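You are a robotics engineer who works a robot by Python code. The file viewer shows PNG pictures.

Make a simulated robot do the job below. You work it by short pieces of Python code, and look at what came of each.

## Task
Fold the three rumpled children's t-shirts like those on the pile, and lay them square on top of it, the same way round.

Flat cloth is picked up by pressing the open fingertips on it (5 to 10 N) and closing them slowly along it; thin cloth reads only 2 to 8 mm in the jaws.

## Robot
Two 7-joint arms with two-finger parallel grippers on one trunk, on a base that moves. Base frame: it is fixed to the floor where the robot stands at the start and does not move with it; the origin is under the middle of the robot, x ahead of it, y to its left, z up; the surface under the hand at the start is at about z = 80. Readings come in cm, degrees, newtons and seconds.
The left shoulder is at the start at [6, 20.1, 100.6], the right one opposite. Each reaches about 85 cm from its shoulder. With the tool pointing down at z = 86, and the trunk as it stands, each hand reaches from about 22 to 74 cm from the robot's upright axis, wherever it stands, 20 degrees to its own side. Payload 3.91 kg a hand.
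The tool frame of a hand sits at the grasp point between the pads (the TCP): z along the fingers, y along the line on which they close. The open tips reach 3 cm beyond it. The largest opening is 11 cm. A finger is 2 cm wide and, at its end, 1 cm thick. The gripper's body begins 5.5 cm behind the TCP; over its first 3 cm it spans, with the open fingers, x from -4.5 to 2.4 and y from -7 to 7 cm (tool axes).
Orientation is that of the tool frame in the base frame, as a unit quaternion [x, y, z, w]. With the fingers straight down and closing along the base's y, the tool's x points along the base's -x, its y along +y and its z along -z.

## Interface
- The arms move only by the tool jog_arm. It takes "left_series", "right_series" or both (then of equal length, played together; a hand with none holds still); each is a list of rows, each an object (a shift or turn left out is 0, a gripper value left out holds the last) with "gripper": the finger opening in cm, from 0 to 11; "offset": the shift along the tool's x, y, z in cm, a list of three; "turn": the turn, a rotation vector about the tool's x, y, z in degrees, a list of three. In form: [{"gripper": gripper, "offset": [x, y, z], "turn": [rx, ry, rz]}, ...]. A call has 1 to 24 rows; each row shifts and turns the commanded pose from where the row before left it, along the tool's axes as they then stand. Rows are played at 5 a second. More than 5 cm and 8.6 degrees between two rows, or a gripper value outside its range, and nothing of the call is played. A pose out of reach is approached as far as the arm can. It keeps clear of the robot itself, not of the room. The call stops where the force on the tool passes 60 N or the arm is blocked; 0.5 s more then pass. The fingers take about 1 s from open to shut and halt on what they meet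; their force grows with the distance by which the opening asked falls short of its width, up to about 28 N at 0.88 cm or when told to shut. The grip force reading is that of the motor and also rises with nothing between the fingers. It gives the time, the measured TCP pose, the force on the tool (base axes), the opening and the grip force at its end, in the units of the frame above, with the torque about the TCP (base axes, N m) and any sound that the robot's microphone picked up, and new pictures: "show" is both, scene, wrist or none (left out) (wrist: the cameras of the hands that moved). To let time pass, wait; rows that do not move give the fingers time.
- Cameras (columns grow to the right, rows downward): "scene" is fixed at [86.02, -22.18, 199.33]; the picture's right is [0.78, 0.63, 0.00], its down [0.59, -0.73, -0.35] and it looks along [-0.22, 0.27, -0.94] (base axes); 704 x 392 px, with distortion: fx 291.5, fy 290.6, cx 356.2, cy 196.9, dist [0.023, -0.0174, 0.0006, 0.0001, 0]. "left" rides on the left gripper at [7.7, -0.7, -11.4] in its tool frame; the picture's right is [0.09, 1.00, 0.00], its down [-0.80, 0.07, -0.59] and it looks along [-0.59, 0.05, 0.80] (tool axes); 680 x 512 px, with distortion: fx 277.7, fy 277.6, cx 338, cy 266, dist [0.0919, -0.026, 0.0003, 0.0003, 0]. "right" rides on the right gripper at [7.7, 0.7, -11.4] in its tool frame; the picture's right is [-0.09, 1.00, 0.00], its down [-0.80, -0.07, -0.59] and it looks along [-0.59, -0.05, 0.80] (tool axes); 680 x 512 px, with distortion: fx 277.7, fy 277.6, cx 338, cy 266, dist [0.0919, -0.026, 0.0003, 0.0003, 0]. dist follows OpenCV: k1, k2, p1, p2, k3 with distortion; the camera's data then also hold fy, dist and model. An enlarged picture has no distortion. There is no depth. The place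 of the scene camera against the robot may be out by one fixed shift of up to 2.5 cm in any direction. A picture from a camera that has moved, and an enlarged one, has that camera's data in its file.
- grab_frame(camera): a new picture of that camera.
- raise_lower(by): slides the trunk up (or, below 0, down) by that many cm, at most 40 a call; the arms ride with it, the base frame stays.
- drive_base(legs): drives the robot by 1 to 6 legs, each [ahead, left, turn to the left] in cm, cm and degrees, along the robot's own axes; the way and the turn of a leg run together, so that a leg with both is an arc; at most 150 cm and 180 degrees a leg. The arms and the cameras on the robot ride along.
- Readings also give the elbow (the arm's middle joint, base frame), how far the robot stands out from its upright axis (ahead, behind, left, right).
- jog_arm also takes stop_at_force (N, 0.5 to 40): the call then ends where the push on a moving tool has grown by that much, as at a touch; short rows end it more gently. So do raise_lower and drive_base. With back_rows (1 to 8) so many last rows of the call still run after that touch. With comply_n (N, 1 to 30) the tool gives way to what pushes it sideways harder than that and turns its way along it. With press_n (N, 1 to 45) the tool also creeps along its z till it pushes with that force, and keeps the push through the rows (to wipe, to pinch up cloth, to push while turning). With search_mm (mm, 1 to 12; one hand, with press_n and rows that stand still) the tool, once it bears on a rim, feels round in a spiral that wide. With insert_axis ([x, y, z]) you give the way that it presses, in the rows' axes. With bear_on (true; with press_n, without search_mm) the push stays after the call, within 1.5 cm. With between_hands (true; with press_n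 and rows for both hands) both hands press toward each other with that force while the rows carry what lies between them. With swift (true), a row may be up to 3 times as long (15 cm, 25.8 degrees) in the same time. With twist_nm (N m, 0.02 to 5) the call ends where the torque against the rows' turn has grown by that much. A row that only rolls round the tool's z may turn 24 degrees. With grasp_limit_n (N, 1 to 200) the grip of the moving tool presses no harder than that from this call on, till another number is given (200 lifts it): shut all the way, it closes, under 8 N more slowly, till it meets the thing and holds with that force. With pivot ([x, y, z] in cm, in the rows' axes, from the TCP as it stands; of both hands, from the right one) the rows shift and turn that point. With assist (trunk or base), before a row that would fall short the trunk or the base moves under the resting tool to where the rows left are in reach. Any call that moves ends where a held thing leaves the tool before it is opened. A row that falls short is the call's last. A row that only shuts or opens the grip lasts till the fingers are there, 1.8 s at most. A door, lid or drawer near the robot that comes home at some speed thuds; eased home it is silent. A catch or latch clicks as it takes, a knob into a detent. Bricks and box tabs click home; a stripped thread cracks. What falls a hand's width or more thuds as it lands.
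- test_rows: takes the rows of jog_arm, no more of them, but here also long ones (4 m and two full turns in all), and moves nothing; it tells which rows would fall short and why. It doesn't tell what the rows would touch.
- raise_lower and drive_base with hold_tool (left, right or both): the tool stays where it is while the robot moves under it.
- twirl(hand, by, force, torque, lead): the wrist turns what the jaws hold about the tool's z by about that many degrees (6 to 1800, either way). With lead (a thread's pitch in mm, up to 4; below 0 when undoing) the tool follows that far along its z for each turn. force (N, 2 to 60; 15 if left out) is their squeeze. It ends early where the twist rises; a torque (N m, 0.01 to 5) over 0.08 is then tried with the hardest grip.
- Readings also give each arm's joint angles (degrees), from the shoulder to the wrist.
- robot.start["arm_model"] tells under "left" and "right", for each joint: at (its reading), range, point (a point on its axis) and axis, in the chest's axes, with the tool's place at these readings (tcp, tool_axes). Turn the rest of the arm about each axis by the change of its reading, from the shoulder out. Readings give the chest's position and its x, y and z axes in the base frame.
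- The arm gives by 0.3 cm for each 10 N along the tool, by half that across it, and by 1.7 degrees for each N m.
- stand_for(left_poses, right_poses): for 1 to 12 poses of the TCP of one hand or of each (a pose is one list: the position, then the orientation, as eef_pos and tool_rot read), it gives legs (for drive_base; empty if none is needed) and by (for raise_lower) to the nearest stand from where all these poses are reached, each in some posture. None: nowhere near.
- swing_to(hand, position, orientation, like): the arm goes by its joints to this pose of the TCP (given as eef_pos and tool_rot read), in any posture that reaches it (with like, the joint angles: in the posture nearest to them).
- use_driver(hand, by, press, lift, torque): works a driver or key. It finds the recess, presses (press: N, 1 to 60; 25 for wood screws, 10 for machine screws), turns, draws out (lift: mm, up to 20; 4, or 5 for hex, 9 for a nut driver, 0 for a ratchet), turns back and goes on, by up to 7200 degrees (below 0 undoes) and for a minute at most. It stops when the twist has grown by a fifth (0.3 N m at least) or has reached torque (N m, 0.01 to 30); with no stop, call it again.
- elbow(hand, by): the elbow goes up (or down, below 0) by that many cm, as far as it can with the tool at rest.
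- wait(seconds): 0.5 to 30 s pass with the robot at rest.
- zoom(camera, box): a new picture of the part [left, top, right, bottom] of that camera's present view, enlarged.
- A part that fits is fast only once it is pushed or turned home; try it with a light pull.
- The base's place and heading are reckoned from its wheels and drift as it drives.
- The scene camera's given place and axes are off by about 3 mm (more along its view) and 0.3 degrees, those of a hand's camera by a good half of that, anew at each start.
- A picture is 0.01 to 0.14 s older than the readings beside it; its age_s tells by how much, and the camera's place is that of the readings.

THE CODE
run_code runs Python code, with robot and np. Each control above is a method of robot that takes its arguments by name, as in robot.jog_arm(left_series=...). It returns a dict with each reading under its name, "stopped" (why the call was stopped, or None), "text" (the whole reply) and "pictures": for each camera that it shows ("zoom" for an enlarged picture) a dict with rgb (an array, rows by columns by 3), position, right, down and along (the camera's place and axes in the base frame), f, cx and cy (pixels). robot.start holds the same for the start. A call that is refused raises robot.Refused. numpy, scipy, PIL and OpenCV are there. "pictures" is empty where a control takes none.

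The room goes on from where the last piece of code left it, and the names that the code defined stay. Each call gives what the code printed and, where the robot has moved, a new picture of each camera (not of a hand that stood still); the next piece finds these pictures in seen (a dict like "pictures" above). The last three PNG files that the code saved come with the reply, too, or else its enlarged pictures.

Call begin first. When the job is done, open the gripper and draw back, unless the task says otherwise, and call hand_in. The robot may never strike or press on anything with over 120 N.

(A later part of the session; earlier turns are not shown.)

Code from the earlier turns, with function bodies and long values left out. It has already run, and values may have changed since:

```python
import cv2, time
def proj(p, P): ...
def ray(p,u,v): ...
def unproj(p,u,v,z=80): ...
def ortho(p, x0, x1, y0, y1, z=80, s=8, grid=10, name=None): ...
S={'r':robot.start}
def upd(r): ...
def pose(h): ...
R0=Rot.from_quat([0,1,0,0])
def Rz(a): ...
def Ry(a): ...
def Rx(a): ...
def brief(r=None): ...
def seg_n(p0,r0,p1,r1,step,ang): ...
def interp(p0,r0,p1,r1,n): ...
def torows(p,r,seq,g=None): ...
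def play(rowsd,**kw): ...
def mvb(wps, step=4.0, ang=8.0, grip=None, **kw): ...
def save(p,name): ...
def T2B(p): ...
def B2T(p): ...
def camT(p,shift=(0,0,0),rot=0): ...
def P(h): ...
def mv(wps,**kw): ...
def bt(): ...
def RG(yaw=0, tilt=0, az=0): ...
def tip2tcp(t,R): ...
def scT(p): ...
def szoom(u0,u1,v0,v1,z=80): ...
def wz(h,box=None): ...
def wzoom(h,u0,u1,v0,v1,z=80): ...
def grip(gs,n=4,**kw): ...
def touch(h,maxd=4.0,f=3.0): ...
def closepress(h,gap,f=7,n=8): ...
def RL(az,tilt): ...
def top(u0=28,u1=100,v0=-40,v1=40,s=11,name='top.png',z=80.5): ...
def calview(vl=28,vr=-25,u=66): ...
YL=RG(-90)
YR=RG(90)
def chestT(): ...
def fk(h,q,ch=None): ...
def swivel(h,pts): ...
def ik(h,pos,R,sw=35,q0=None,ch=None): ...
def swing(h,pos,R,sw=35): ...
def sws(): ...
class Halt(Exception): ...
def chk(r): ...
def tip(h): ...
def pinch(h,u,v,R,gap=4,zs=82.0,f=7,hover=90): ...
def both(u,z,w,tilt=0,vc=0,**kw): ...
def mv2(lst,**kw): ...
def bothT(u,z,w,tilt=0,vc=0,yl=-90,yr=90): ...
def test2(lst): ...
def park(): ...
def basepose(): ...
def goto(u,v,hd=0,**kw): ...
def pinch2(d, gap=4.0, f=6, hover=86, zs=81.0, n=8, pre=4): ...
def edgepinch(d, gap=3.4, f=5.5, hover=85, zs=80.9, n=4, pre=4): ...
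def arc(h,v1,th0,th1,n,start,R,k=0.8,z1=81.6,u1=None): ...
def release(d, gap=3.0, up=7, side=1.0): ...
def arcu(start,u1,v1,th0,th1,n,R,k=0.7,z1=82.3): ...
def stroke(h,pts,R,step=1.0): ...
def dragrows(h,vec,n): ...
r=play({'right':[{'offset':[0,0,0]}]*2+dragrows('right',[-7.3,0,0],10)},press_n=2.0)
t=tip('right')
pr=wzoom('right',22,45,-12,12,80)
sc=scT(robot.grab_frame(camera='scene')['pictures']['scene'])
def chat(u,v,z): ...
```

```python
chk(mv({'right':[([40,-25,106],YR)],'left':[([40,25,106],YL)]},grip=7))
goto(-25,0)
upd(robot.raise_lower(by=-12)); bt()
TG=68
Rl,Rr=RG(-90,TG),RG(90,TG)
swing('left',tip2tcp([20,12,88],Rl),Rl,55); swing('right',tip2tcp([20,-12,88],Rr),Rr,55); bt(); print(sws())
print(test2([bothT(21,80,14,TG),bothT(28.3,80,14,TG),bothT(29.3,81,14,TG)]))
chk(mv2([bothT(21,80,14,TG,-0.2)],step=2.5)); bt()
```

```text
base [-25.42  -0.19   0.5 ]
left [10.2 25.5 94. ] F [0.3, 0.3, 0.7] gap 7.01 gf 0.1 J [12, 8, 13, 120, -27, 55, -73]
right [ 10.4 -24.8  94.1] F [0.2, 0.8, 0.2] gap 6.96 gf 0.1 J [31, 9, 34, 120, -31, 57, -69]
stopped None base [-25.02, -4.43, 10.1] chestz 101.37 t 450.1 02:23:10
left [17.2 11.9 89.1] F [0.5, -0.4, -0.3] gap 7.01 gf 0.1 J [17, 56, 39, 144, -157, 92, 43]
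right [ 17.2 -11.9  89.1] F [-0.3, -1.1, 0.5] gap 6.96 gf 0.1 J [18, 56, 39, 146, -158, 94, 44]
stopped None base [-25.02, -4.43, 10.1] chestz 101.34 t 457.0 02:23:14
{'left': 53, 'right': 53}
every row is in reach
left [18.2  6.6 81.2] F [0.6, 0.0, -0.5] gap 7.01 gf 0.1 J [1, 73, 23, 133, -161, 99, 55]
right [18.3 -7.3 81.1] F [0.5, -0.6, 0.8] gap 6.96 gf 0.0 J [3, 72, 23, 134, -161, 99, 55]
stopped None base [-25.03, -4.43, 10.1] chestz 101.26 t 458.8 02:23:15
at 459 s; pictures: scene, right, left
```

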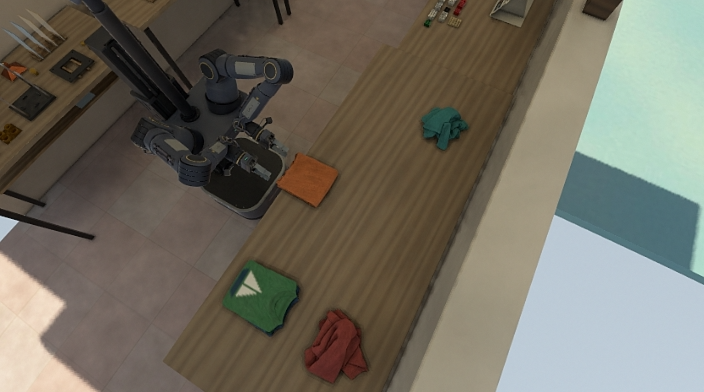

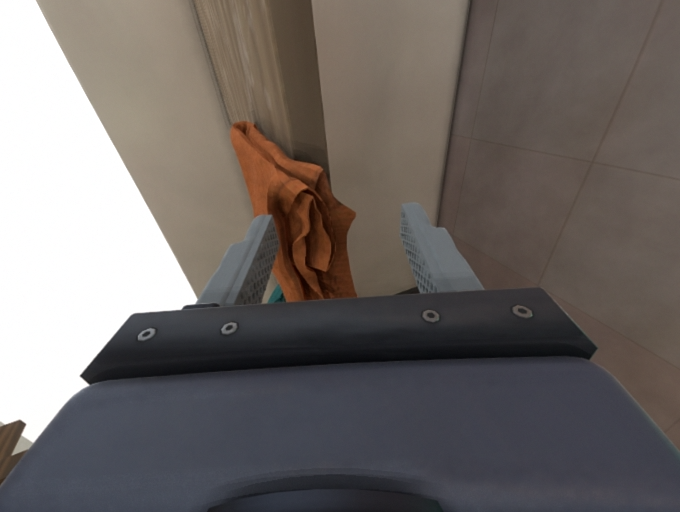

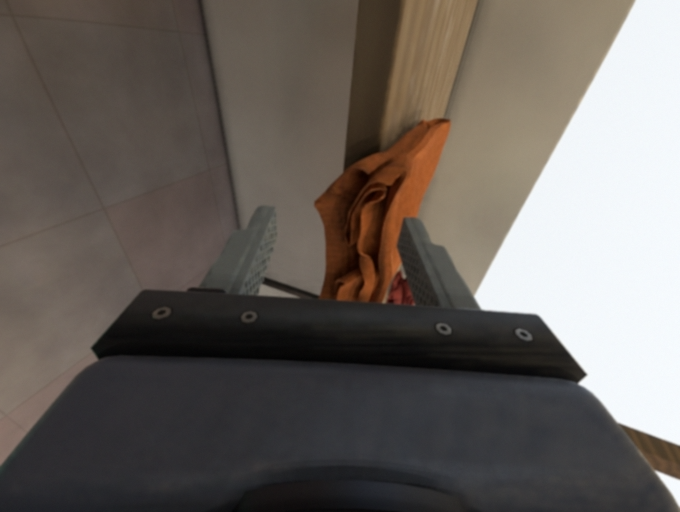

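```python
def onplane(p,uv,axis,val):
    o,d=ray(p,*uv); return o+d*(val-o[axis])/d[axis]
pr=wz('right'); pl=wz('left')
print('collar tips',onplane(pr,(356,213),1,-6.0),onplane(pl,(314,204),1,4.2))
print('corners',onplane(pr,(322,167),1,-9.6),onplane(pl,(345,170),1,8.7))
print('edge',onplane(pr,(275,50),2,80),onplane(pl,(397,50),2,80))
def markview(u0,u1,v0,v1,z,s=25,name='z1.png'):
    p=szoom(u0,u1,v0,v1,z); q=dict(p); im=p['rgb'].copy()
    for h in ('left','right'):
        pp,R=P(h); g=S['r'][h+'_finger_gap']/2
        for sy in (-1,1):
            for xx in (-0.7,0.7):
                c=proj(p,pp+R.apply([xx,sy*g,3])); cv2.circle(im,(int(round(c[0])),int(round(c[1]))),1,(0,255,0),-1)
    q['rgb']=im; ortho(q,u0,u1,v0,v1,z=z,s=s,grid=2,name=name)
markview(14,36,-16,16,80,s=28)
```

```text
collar tips [24.29433428 -6.         77.2751839 ] [27.97249735  4.2        75.47049704]
corners [24.50384315 -9.6        79.36266472] [24.73637713  8.7        79.06396664]
edge [ 29.0337197  -15.38528173  80.        ] [29.57798305 14.79851044 80.        ]
at 459 s; pictures: z1.png
```

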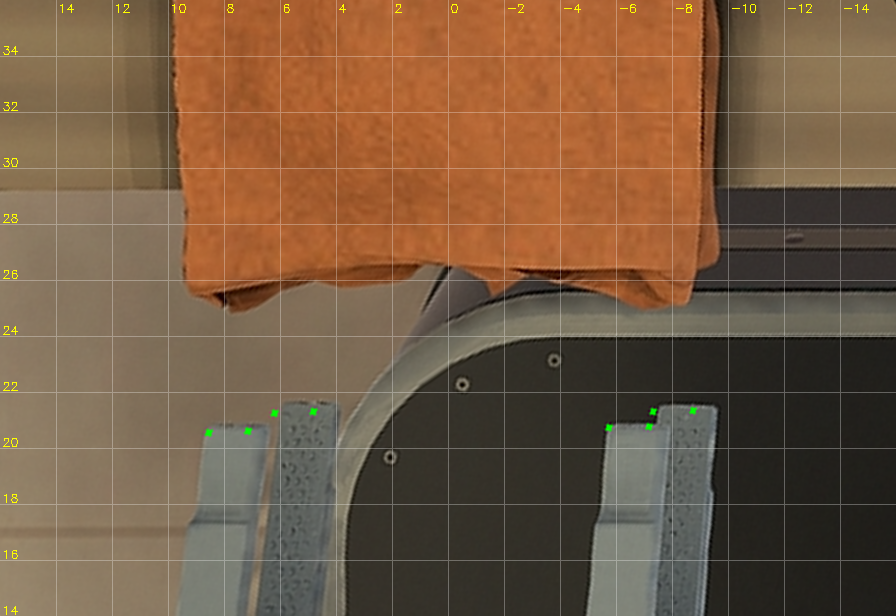

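```python
SH=np.array([-0.05,1.0,0])
def edgegrab(vc,ue,TG=68,w=13.8,zlow=74.7,g0=9.0):
    up=np.array([np.cos(np.radians(TG)),np.sin(np.radians(TG))])
    c=np.array([ue-0.8,zlow])+up*g0/2
    chk(mv2([bothT(21,c[1],w,TG,vc)],grip=g0,step=2))
    chk(mv2([bothT(c[0],c[1],w,TG,vc)],step=1.2))
    for g,zl,ul in ((7.5,76.5,ue-0.8),(6,78.2,ue-0.8),(4.5,79.6,ue-0.7),(3,80.4,ue-0.5)):
        c=np.array([ul,zl])+up*g/2
        chk(mv2([bothT(c[0],c[1],w,TG,vc)],grip=g,step=0.6))
    S['pre']=[wz('left'),wz('right')]
    chk(mv2([bothT(ue-0.1,81.3,w,TG,vc)],grip=1.5,step=0.3))
    grip({'left':0,'right':0},3); bt()
edgegrab(0.1,29.05)
save(np.hstack([p['rgb'][60:330,190:490] for p in S['pre']]),'z1.png')
```

```text
left [26.1  7.1 82.4] F [0.4, -0.4, -0.9] gap 0.89 gf 10.3 J [-3, 64, 16, 122, -158, 79, 56]
right [26.3 -6.7 82.4] F [-0.5, -0.6, -0.9] gap 0.86 gf 11.1 J [-1, 64, 18, 122, -159, 80, 56]
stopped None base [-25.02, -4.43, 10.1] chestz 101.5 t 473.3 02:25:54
at 473 s; pictures: scene, right, left, z1.png
```

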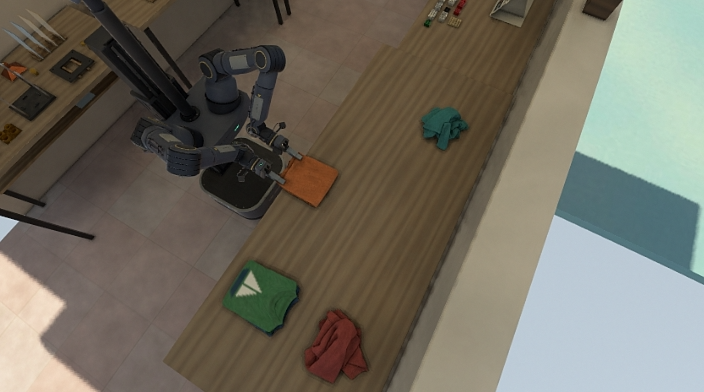

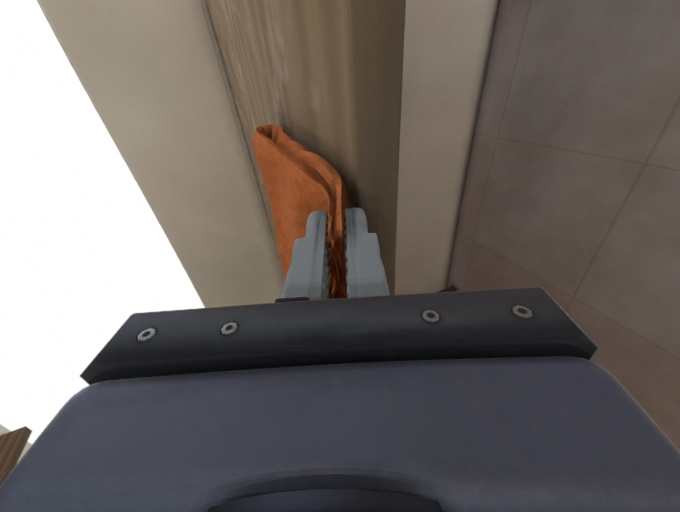

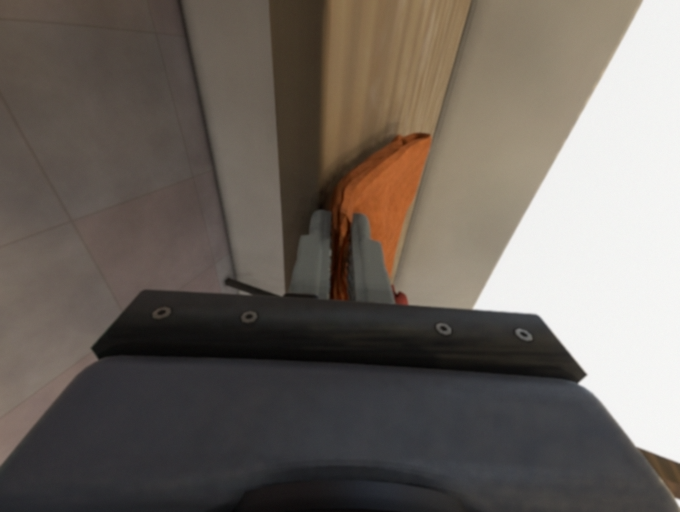

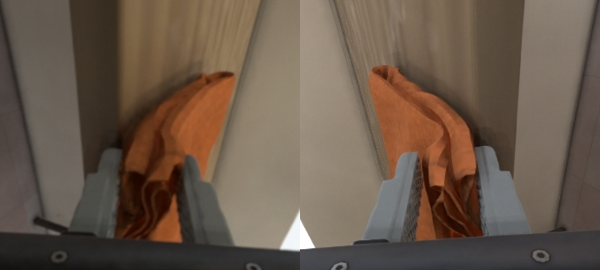

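```python
w=13.8; vc=0.15
path=[bothT(30,86,w,60,vc),bothT(32.5,93,w,40,vc),bothT(35,99,w,15,vc),bothT(36,103,w,0,vc)]
print(test2(path))
chk(mv2(path,step=1.5,ang=4)); bt(); print(sws())
upd(robot.raise_lower(by=12)); bt()
save(szoom(25,50,-18,25,102),'z1.png')
```

```text
every row is in reach
left [ 36.1   6.8 106. ] F [0.4, -0.1, -1.0] gap 0.87 gf 10.1 J [-12, 58, 33, 34, -45, 102, -63]
right [ 35.9  -6.5 106.1] F [0.9, 0.2, 0.2] gap 0.85 gf 11.2 J [-11, 57, 35, 36, -47, 102, -62]
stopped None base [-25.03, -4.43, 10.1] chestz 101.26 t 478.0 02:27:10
{'left': 50, 'right': 51}
left [ 36.    6.9 117.9] F [0.0, -0.2, -0.9] gap 0.87 gf 9.7 J [-12, 58, 34, 34, -46, 102, -62]
right [ 36.   -6.6 118.1] F [0.2, -0.3, -0.5] gap 0.85 gf 11.5 J [-11, 57, 35, 36, -47, 102, -62]
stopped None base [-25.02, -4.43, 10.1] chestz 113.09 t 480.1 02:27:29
at 480 s; pictures: scene, right, left, z1.png
```

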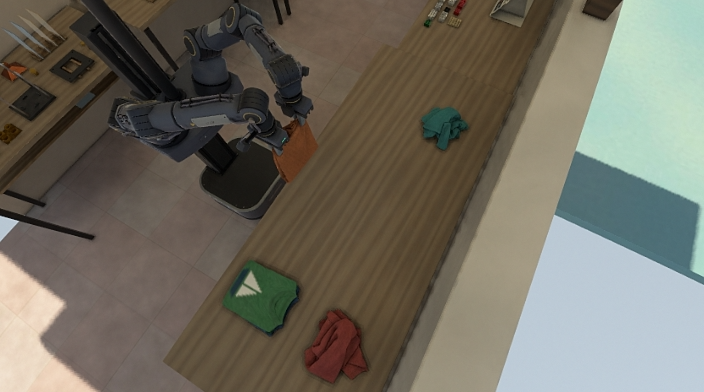

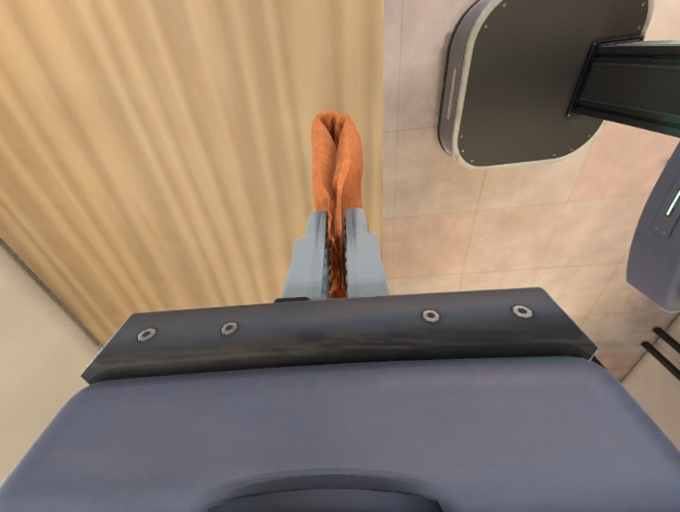

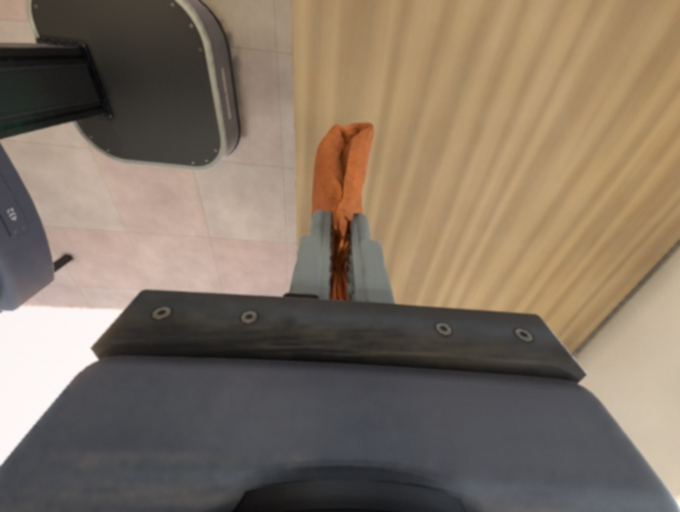

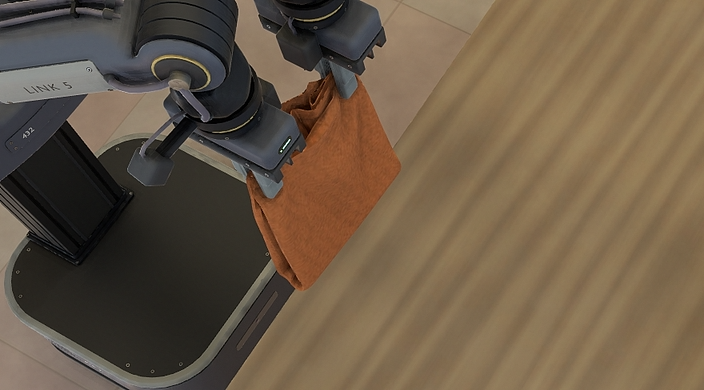

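```python
goto(-5,-48); goto(8,-48); bt()
chk(mv2([bothT(47,112,w,0,-50)],step=2.5)); upd(robot.wait(seconds=1)); bt(); print(sws())
pr=wz('right'); pl=wz('left')
a=ortho(pl,30,66,-68,-32,z=83.4,s=16,grid=2); b=ortho(pr,30,66,-68,-32,z=83.4,s=16,grid=2); save(np.hstack([a,b]),'z1.png')
markview(32,62,-68,-36,112,s=25,name='z2.png')
```

```text
base [ -4.64 -47.22   0.9 ]
base [  8.06 -48.16   0.9 ]
left [ 69.1 -40.4 118.1] F [0.2, -0.1, -0.8] gap 0.87 gf 9.6 J [-12, 58, 34, 34, -46, 102, -62]
right [ 69.3 -53.9 118.3] F [-0.4, 0.0, -0.3] gap 0.85 gf 10.7 J [-11, 57, 35, 36, -47, 102, -62]
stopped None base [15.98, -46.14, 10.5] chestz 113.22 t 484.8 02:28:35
left [ 47.1 -43.2 114.8] F [0.2, 0.5, 0.6] gap 0.87 gf 9.9 J [-4, 28, 42, 97, -33, 79, -34]
right [ 46.8 -57.1 115. ] F [0.6, 0.2, -0.7] gap 0.85 gf 10.6 J [7, 21, 44, 103, -31, 77, -42]
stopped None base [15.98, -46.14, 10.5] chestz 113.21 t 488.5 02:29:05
{'left': 39, 'right': 37}
at 489 s; pictures: scene, right, left, z1.png, z2.png
```

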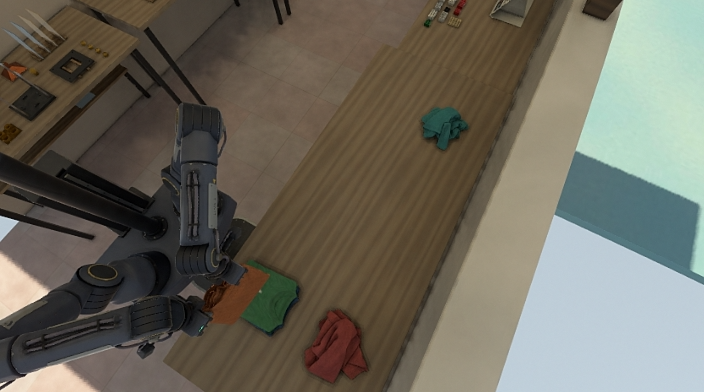

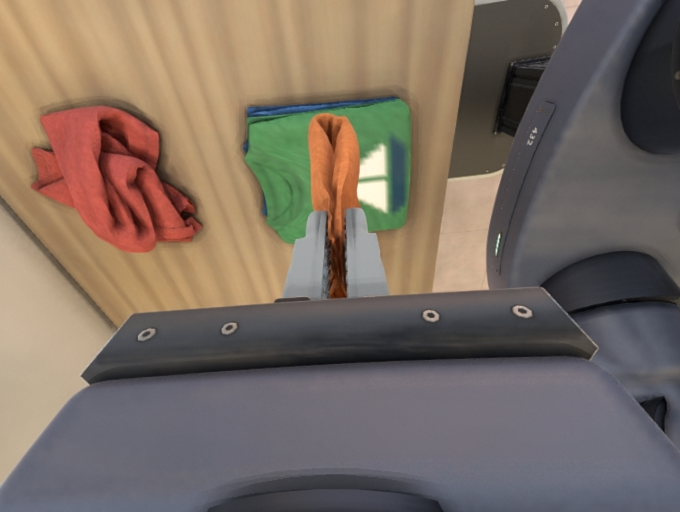

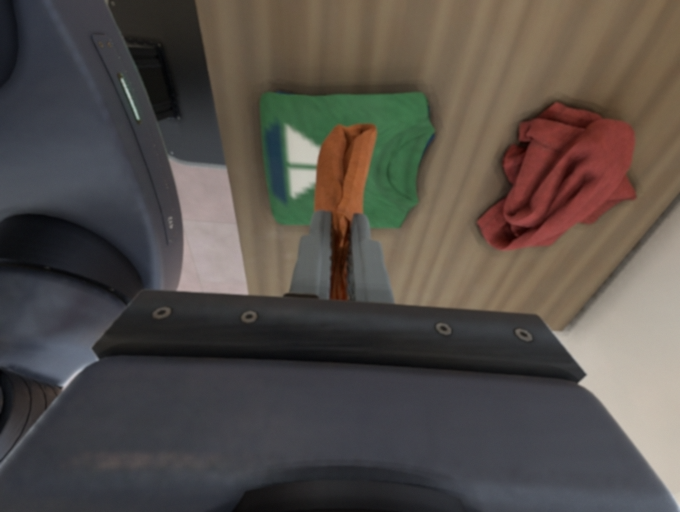

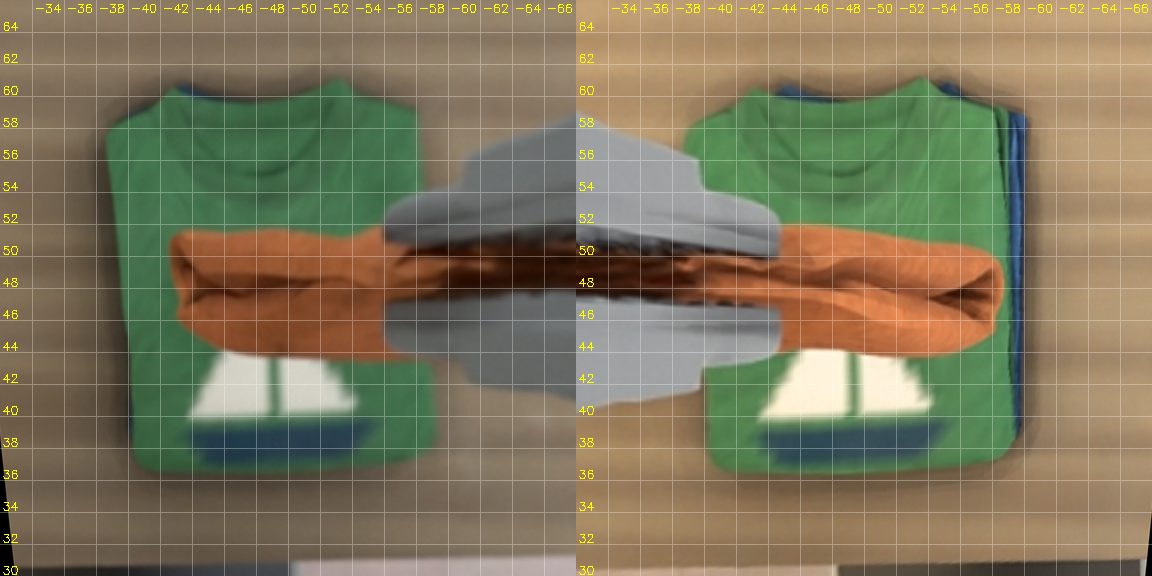

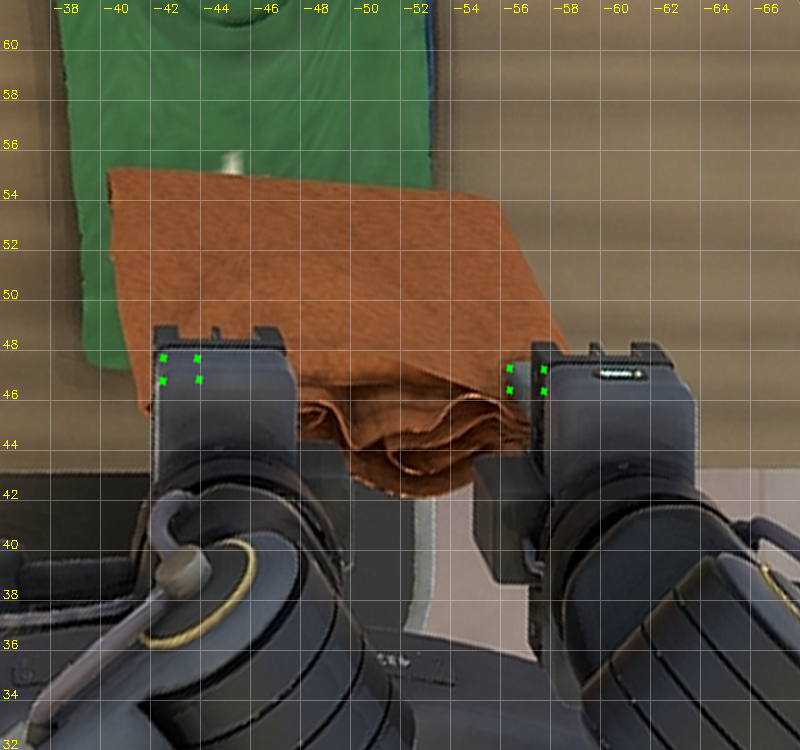

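```python
def bothP(d,z,w,tilt,org,yaw):
    # d: distance along the pile's axis from org=(u,v)
    Q=Rz(yaw); out={}
    for h,sg,y in (('left',1,-90),('right',-1,90)):
        R=Q*RG(y,tilt); t=np.array([org[0],org[1],0])+Q.apply([d,sg*w/2,z]); out[h]=(tip2tcp(t,R),R)
    return out
def placepath(L,zt,w,org,yaw,tend=-48):
    pts=[]
    for ph in (90,80,68,55,42,30,18,8,0):
        a=np.radians(ph); d=L*(np.cos(a)*0.8+0.2*(1-ph/90)); z=zt+1.9*(1-ph/90)+L*(np.sin(a)*0.5+0.5*ph/90)*0.98
        pts.append(bothP(d,z,w,tend*min(1,(90-ph)/70),org,yaw))
    return pts
org=(37.0,-49.7); yaw=2.5; w=14.2
path=placepath(18.3,83.4,w,org,yaw)
print(test2([bothP(0,108,w,0,org,yaw)]+path))
chk(mv2([bothP(0,106,w,0,org,yaw)],step=1.5)); upd(robot.wait(seconds=1))
chk(mv2(path[:4],step=1.2,ang=4)); bt()
```

```text
every row is in reach
left [ 47.8 -42.3  99.2] F [0.6, 0.6, 0.0] gap 0.86 gf 10.3 J [2, 53, 34, 92, -32, 77, -39]
right [ 48.4 -56.1 100. ] F [1.3, -0.1, -0.5] gap 0.85 gf 10.8 J [7, 49, 35, 94, -33, 79, -46]
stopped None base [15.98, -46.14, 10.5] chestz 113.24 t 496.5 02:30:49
at 497 s; pictures: scene, right, left
```

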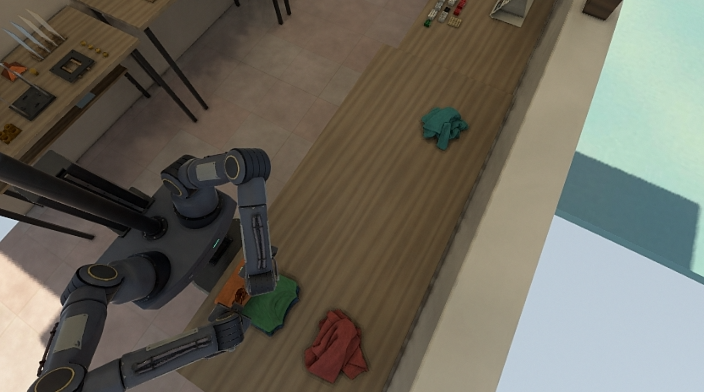

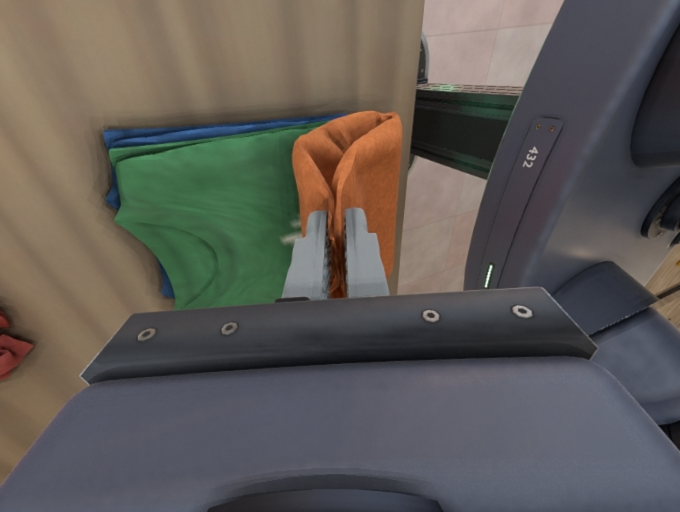

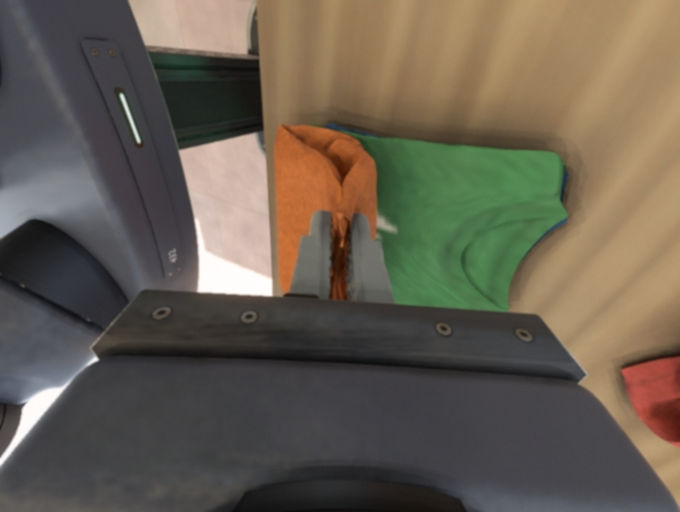

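```python
pr=wz('right'); pl=wz('left')
print(unproj(pl,280,128,85),unproj(pr,401,117,85))
chk(mv2(path[4:],step=1.0,ang=4)); upd(robot.wait(seconds=0.5)); bt(); print(tip('left'),tip('right'))
top(28,68,-70,-30,s=20,z=85);
```

```text
[ 35.09840634 -41.1069699   85.        ] [ 34.9756182  -58.95603012  85.        ]
left [ 57.3 -41.7  87.4] F [0.4, -0.6, 1.8] gap 0.87 gf 9.6 J [0, 88, 27, 39, -29, 107, -60]
right [ 57.8 -55.9  87.3] F [0.1, 0.3, 4.3] gap 0.89 gf 12.2 J [2, 88, 26, 40, -32, 109, -65]
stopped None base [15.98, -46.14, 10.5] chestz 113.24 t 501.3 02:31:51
[ 55.09061958 -41.80308423  85.42966342] [ 55.61402027 -55.99027143  85.31320733]
at 501 s; pictures: scene, right, left, top.png
```

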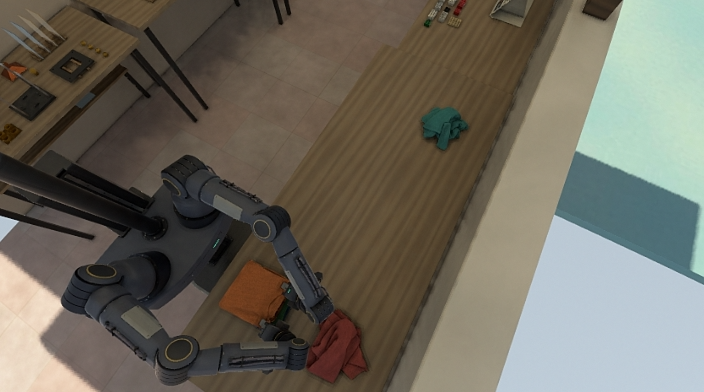

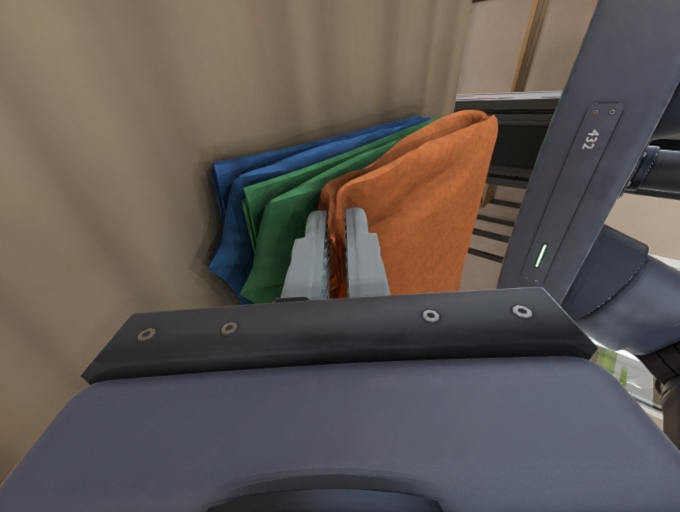

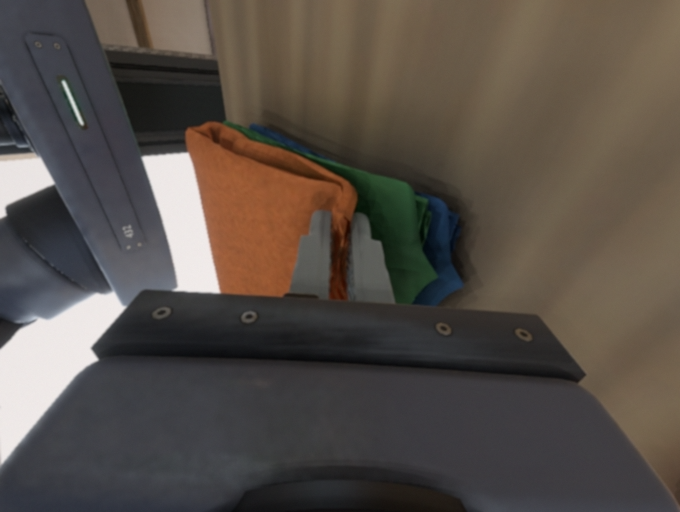

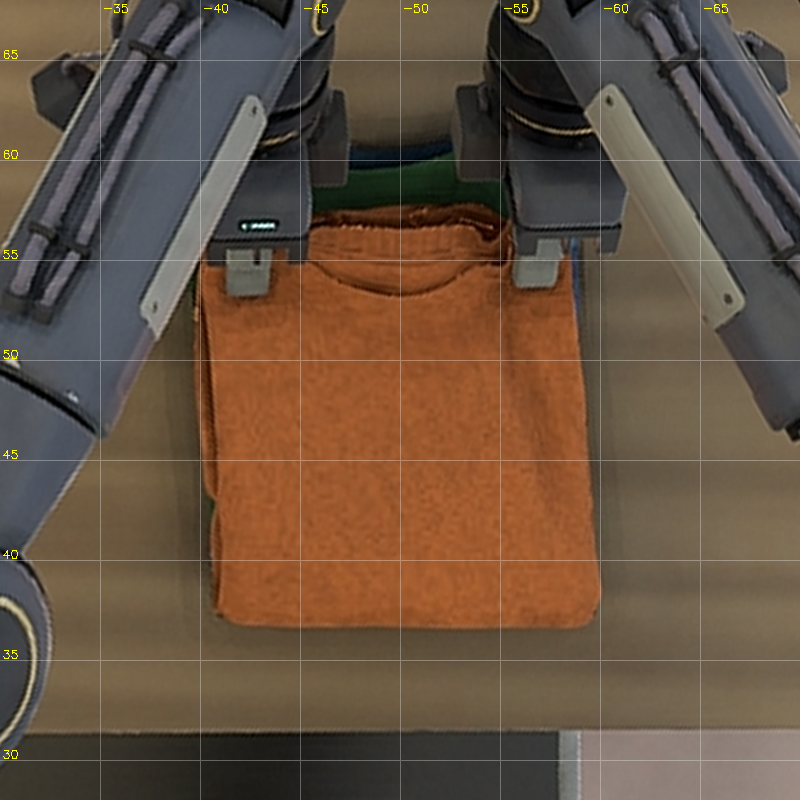

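```python
def unclamp(g=2.8,back=6.5):
    rows={}
    for h in ('left','right'):
        p,R=P(h); y=R.apply([0,1,0]); up=y*np.sign(y[2]); g0=S['r'][h+'_finger_gap']
        s=R.inv().apply(up*(g-g0)/2+np.array([0,0,0.4]))
        rows[h]=[{'gripper':float(g),'offset':[float(x) for x in s/3]}]*3+[{'gripper':float(g)}]*3
    play(rows)
    d={}
    for h in ('left','right'):
        p,R=P(h); z=R.apply([0,0,1]); hz=-np.array([z[0],z[1],0]); hz/=np.linalg.norm(hz)
        d[h]=[(p-z*back*0.6+hz*1.5,None),(p-z*back+hz*2.0,None)]
    return d
d=unclamp()
print(test2([{h:(d[h][i][0],P(h)[1]) for h in d} for i in range(2)]))
```

```text
left hand would fall short: row 1, 2 (row 1: joint 6 at its end (1 is at the shoulder); short by 0.9 cm and 0.0 degrees; no clear posture reaches the last pose from here; it does with the base 10.0 cm ahead and 0.0 to the left; it does with the tool turned by [6.0, -29.0, 0.0] degrees about the base axes; with assist the robot looks for a place from which the rows are in reach)
right hand would fall short: row 1, 2 (row 1: joint 6 at its end (1 is at the shoulder); short by 0.8 cm and 0.0 degrees; no clear posture reaches the last pose from here; it does with the base 10.0 cm ahead and 0.0 to the left; it does with the tool turned by [6.0, -29.0, 0.0] degrees about the base axes; with assist the robot looks for a place from which the rows are in reach)
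at 503 s; pictures: scene, right, left
```

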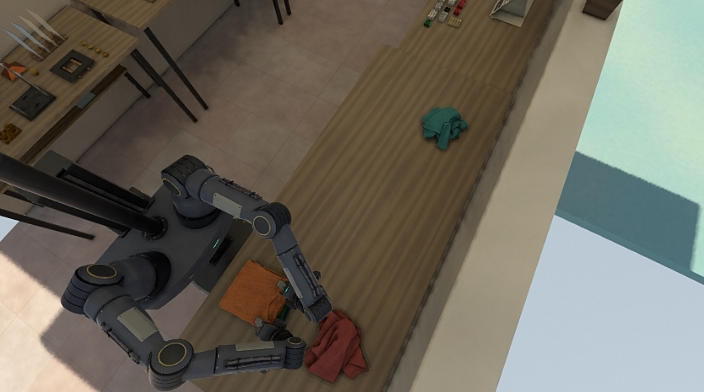

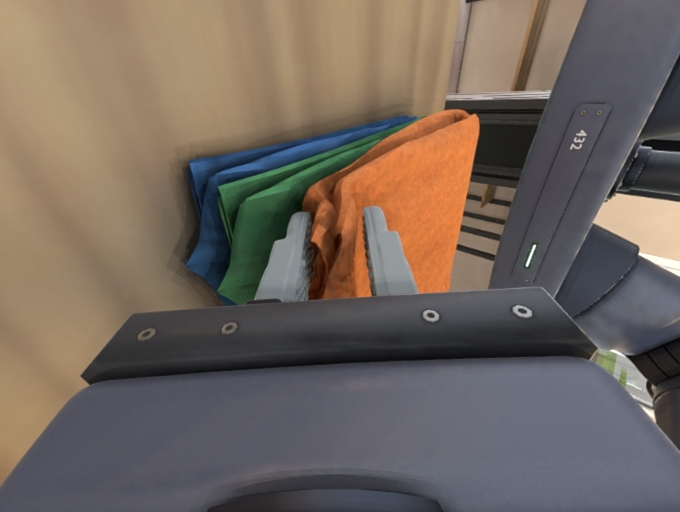

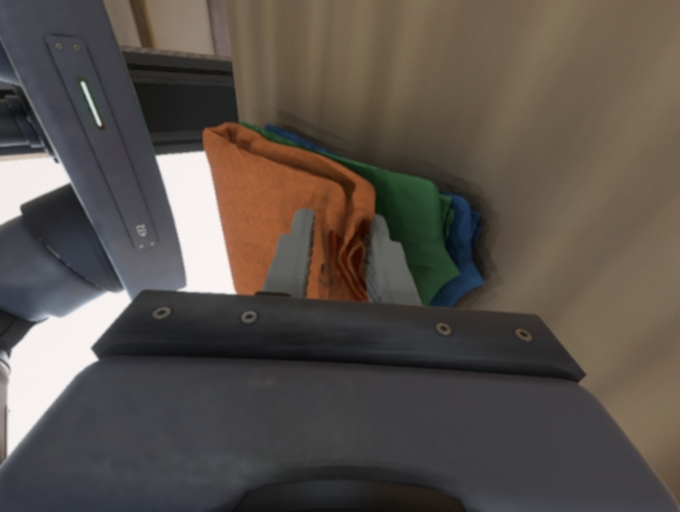

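```python
print(tip('left'),tip('right'))
path=[bothP(20.5,87.6,w,-38,org,yaw),bothP(24,88.5,w,-27,org,yaw),bothP(26,92,w,-15,org,yaw),bothP(22,100,w+8,0,org,yaw)]
print(test2(path))
chk(mv2(path[:3],step=1.0,ang=4)); chk(mv2(path[3:],step=3))
chk(mv({'left':[([48,-28,100],YL)],'right':[([48,-72,100],YR)]},grip=9)); bt()
top(28,68,-70,-30,s=20,z=85);
```

```text
[ 54.60211556 -41.78159628  86.61537584] [ 54.99979611 -55.90971685  86.20974299]
every row is in reach
left [ 47.6 -27.9  99.7] F [-0.7, -0.1, 0.0] gap 8.95 gf 0.0 J [19, 28, 30, 116, -45, 52, -49]
right [ 48.2 -71.8  99.9] F [-0.7, 0.9, 0.4] gap 8.94 gf 0.1 J [28, 24, 30, 116, -43, 51, -59]
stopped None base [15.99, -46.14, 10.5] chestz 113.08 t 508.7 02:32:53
at 509 s; pictures: scene, right, left, top.png
```

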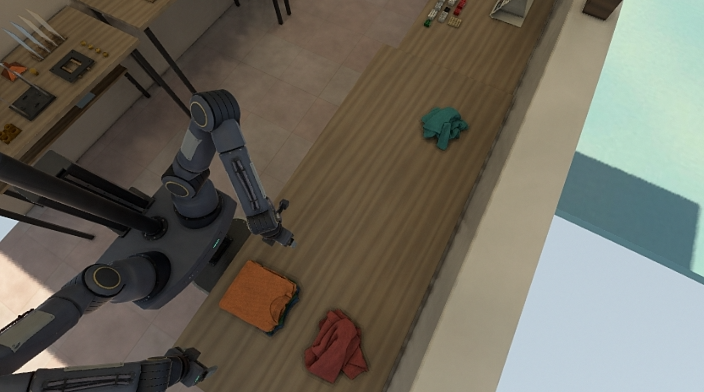

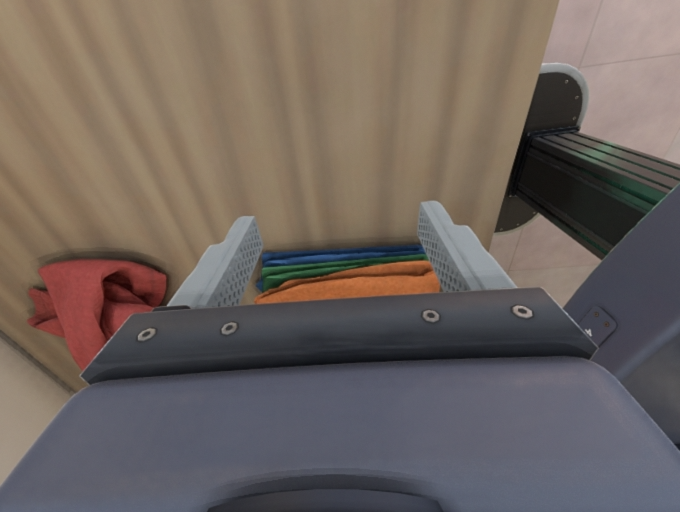

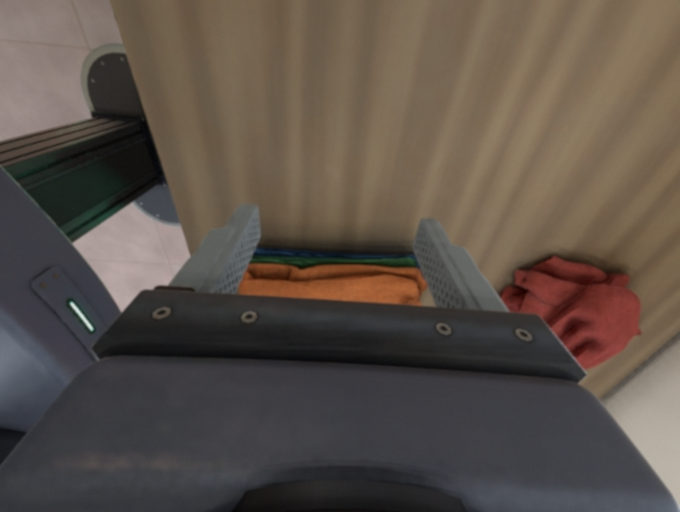

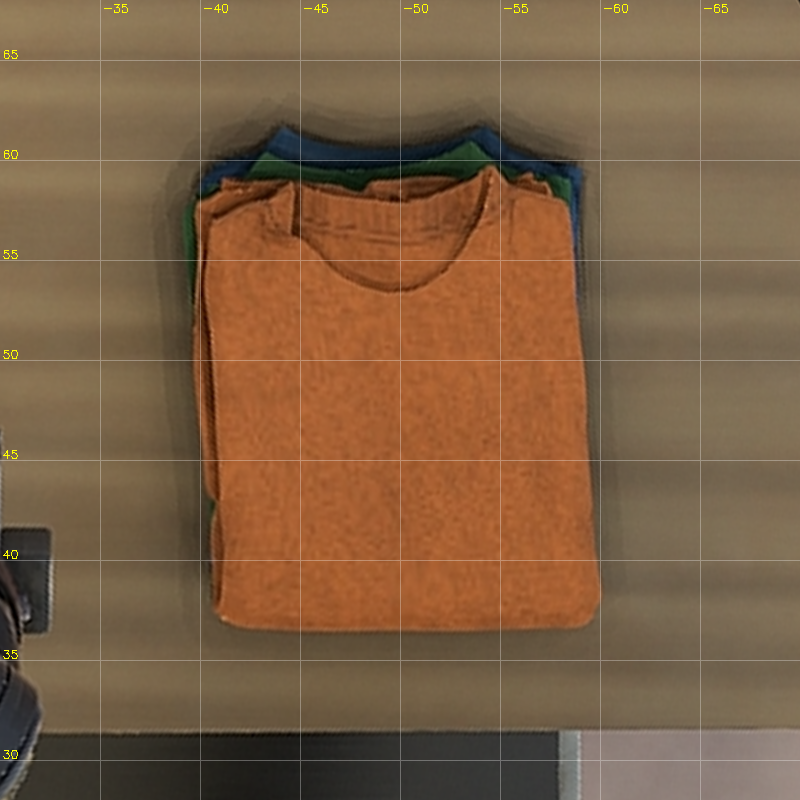

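```python
Rs=RL(-90,25)
chk(mv({'left':[([50,-31,93],Rs)]},grip=11))
save(wz('left',[130,70,550,310])['rgb'][::-1,::-1],'z1.png')
chk(mv({'left':[([48,-28,102],YL)],'right':[([52,-62,104],RG(45)),([52,-50,103],RG(0))]},grip=11))
p=wzoom('right',34,64,-62,-37,86); ortho(p,32,66,-66,-32,z=86,s=24,grid=2,name='z2.png')
p=szoom(68,98,-68,-36,82); ortho(p,68,98,-68,-36,z=82,s=26,grid=5,name='z3.png');
```

```text
at 512 s; pictures: scene, right, left, z1.png, z2.png, z3.png
```

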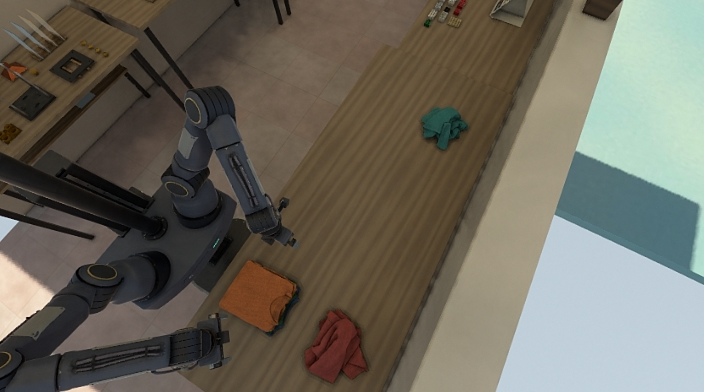

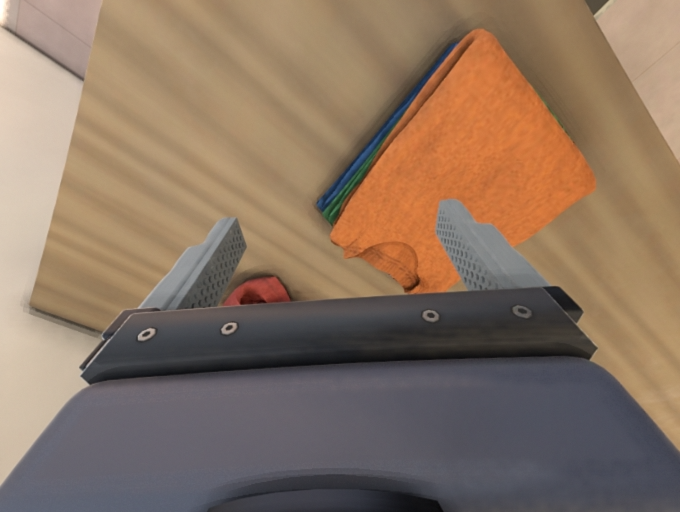

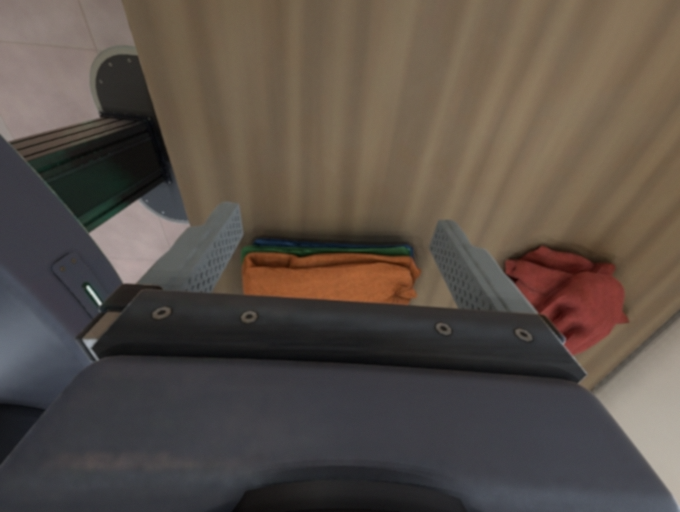

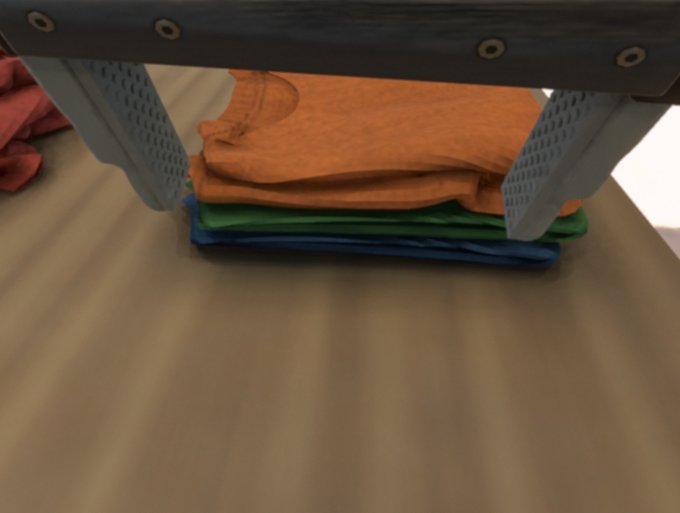

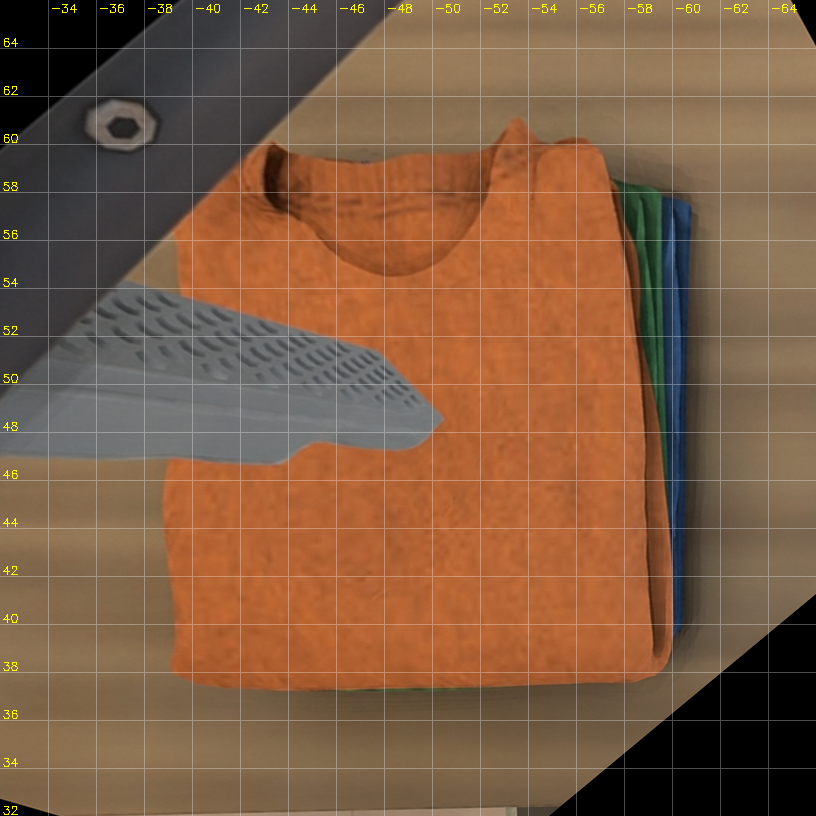

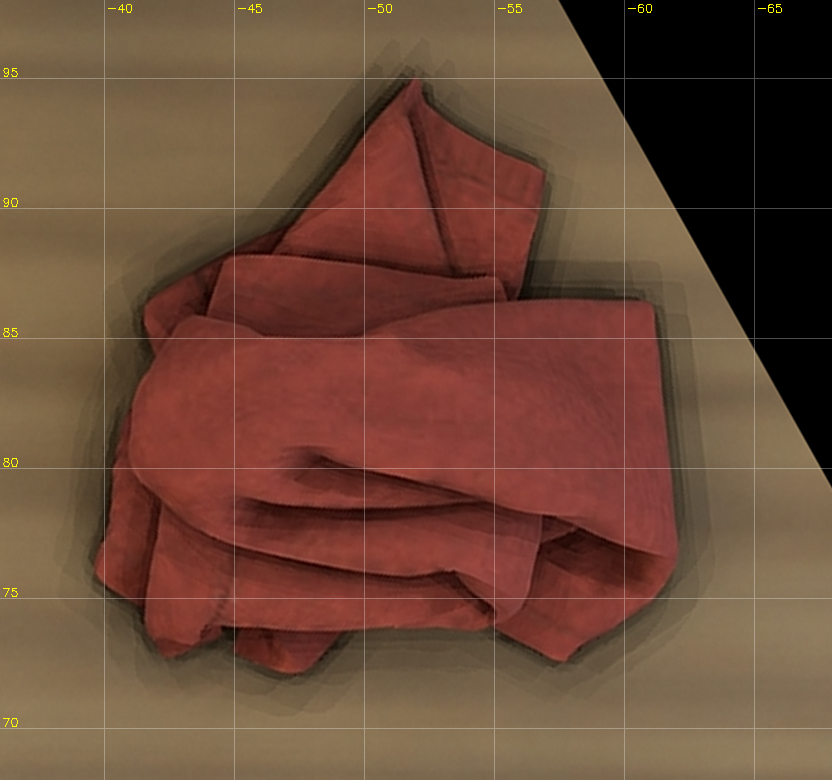

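```python
chk(mv({'right':[([55,-70,104],RG(30))]}))
chk(mv({'left':[(tip2tcp([55,-43.2,93],YL),YL)]},grip=0))
stroke('left',[[55.3,-43.2,87.2],[58,-43.2,86.8],[60.5,-43.2,86.2]],YL); bt()
stroke('left',[[61,-43.2,92]],YL,step=3)
chk(mv({'left':[([50,-25,102],YL)]},grip=6))
top(28,68,-70,-30,s=20,z=85.5)
chk(mv({'right':[([70,-53,100],RG(0,5))]})); bt()
p=wzoom('right',70,96,-64,-38,83); save(p['rgb'][::-1,::-1],'z1.png')
```

```text
left [ 60.4 -43.3  89.2] F [0.8, 0.1, -0.4] gap 0.0 gf 20.5 J [-2, 65, 24, 82, -52, 56, -39]
right [ 55.1 -69.8 104.1] F [0.8, 0.2, -0.4] gap 10.95 gf 0.0 J [14, 28, 22, 99, -35, 61, -5]
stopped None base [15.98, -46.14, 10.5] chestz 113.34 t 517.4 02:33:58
left [ 49.9 -25.  102.2] F [-0.3, -0.5, 0.1] gap 6.0 gf 0.0 J [24, 27, 33, 110, -42, 58, -57]
right [ 70.  -52.8 100. ] F [0.8, 2.0, 0.9] gap 10.95 gf 0.1 J [-10, 60, 14, 61, -36, 66, 34]
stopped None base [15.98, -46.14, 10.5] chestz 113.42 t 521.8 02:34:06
at 522 s; pictures: scene, right, left, top.png, z1.png
```

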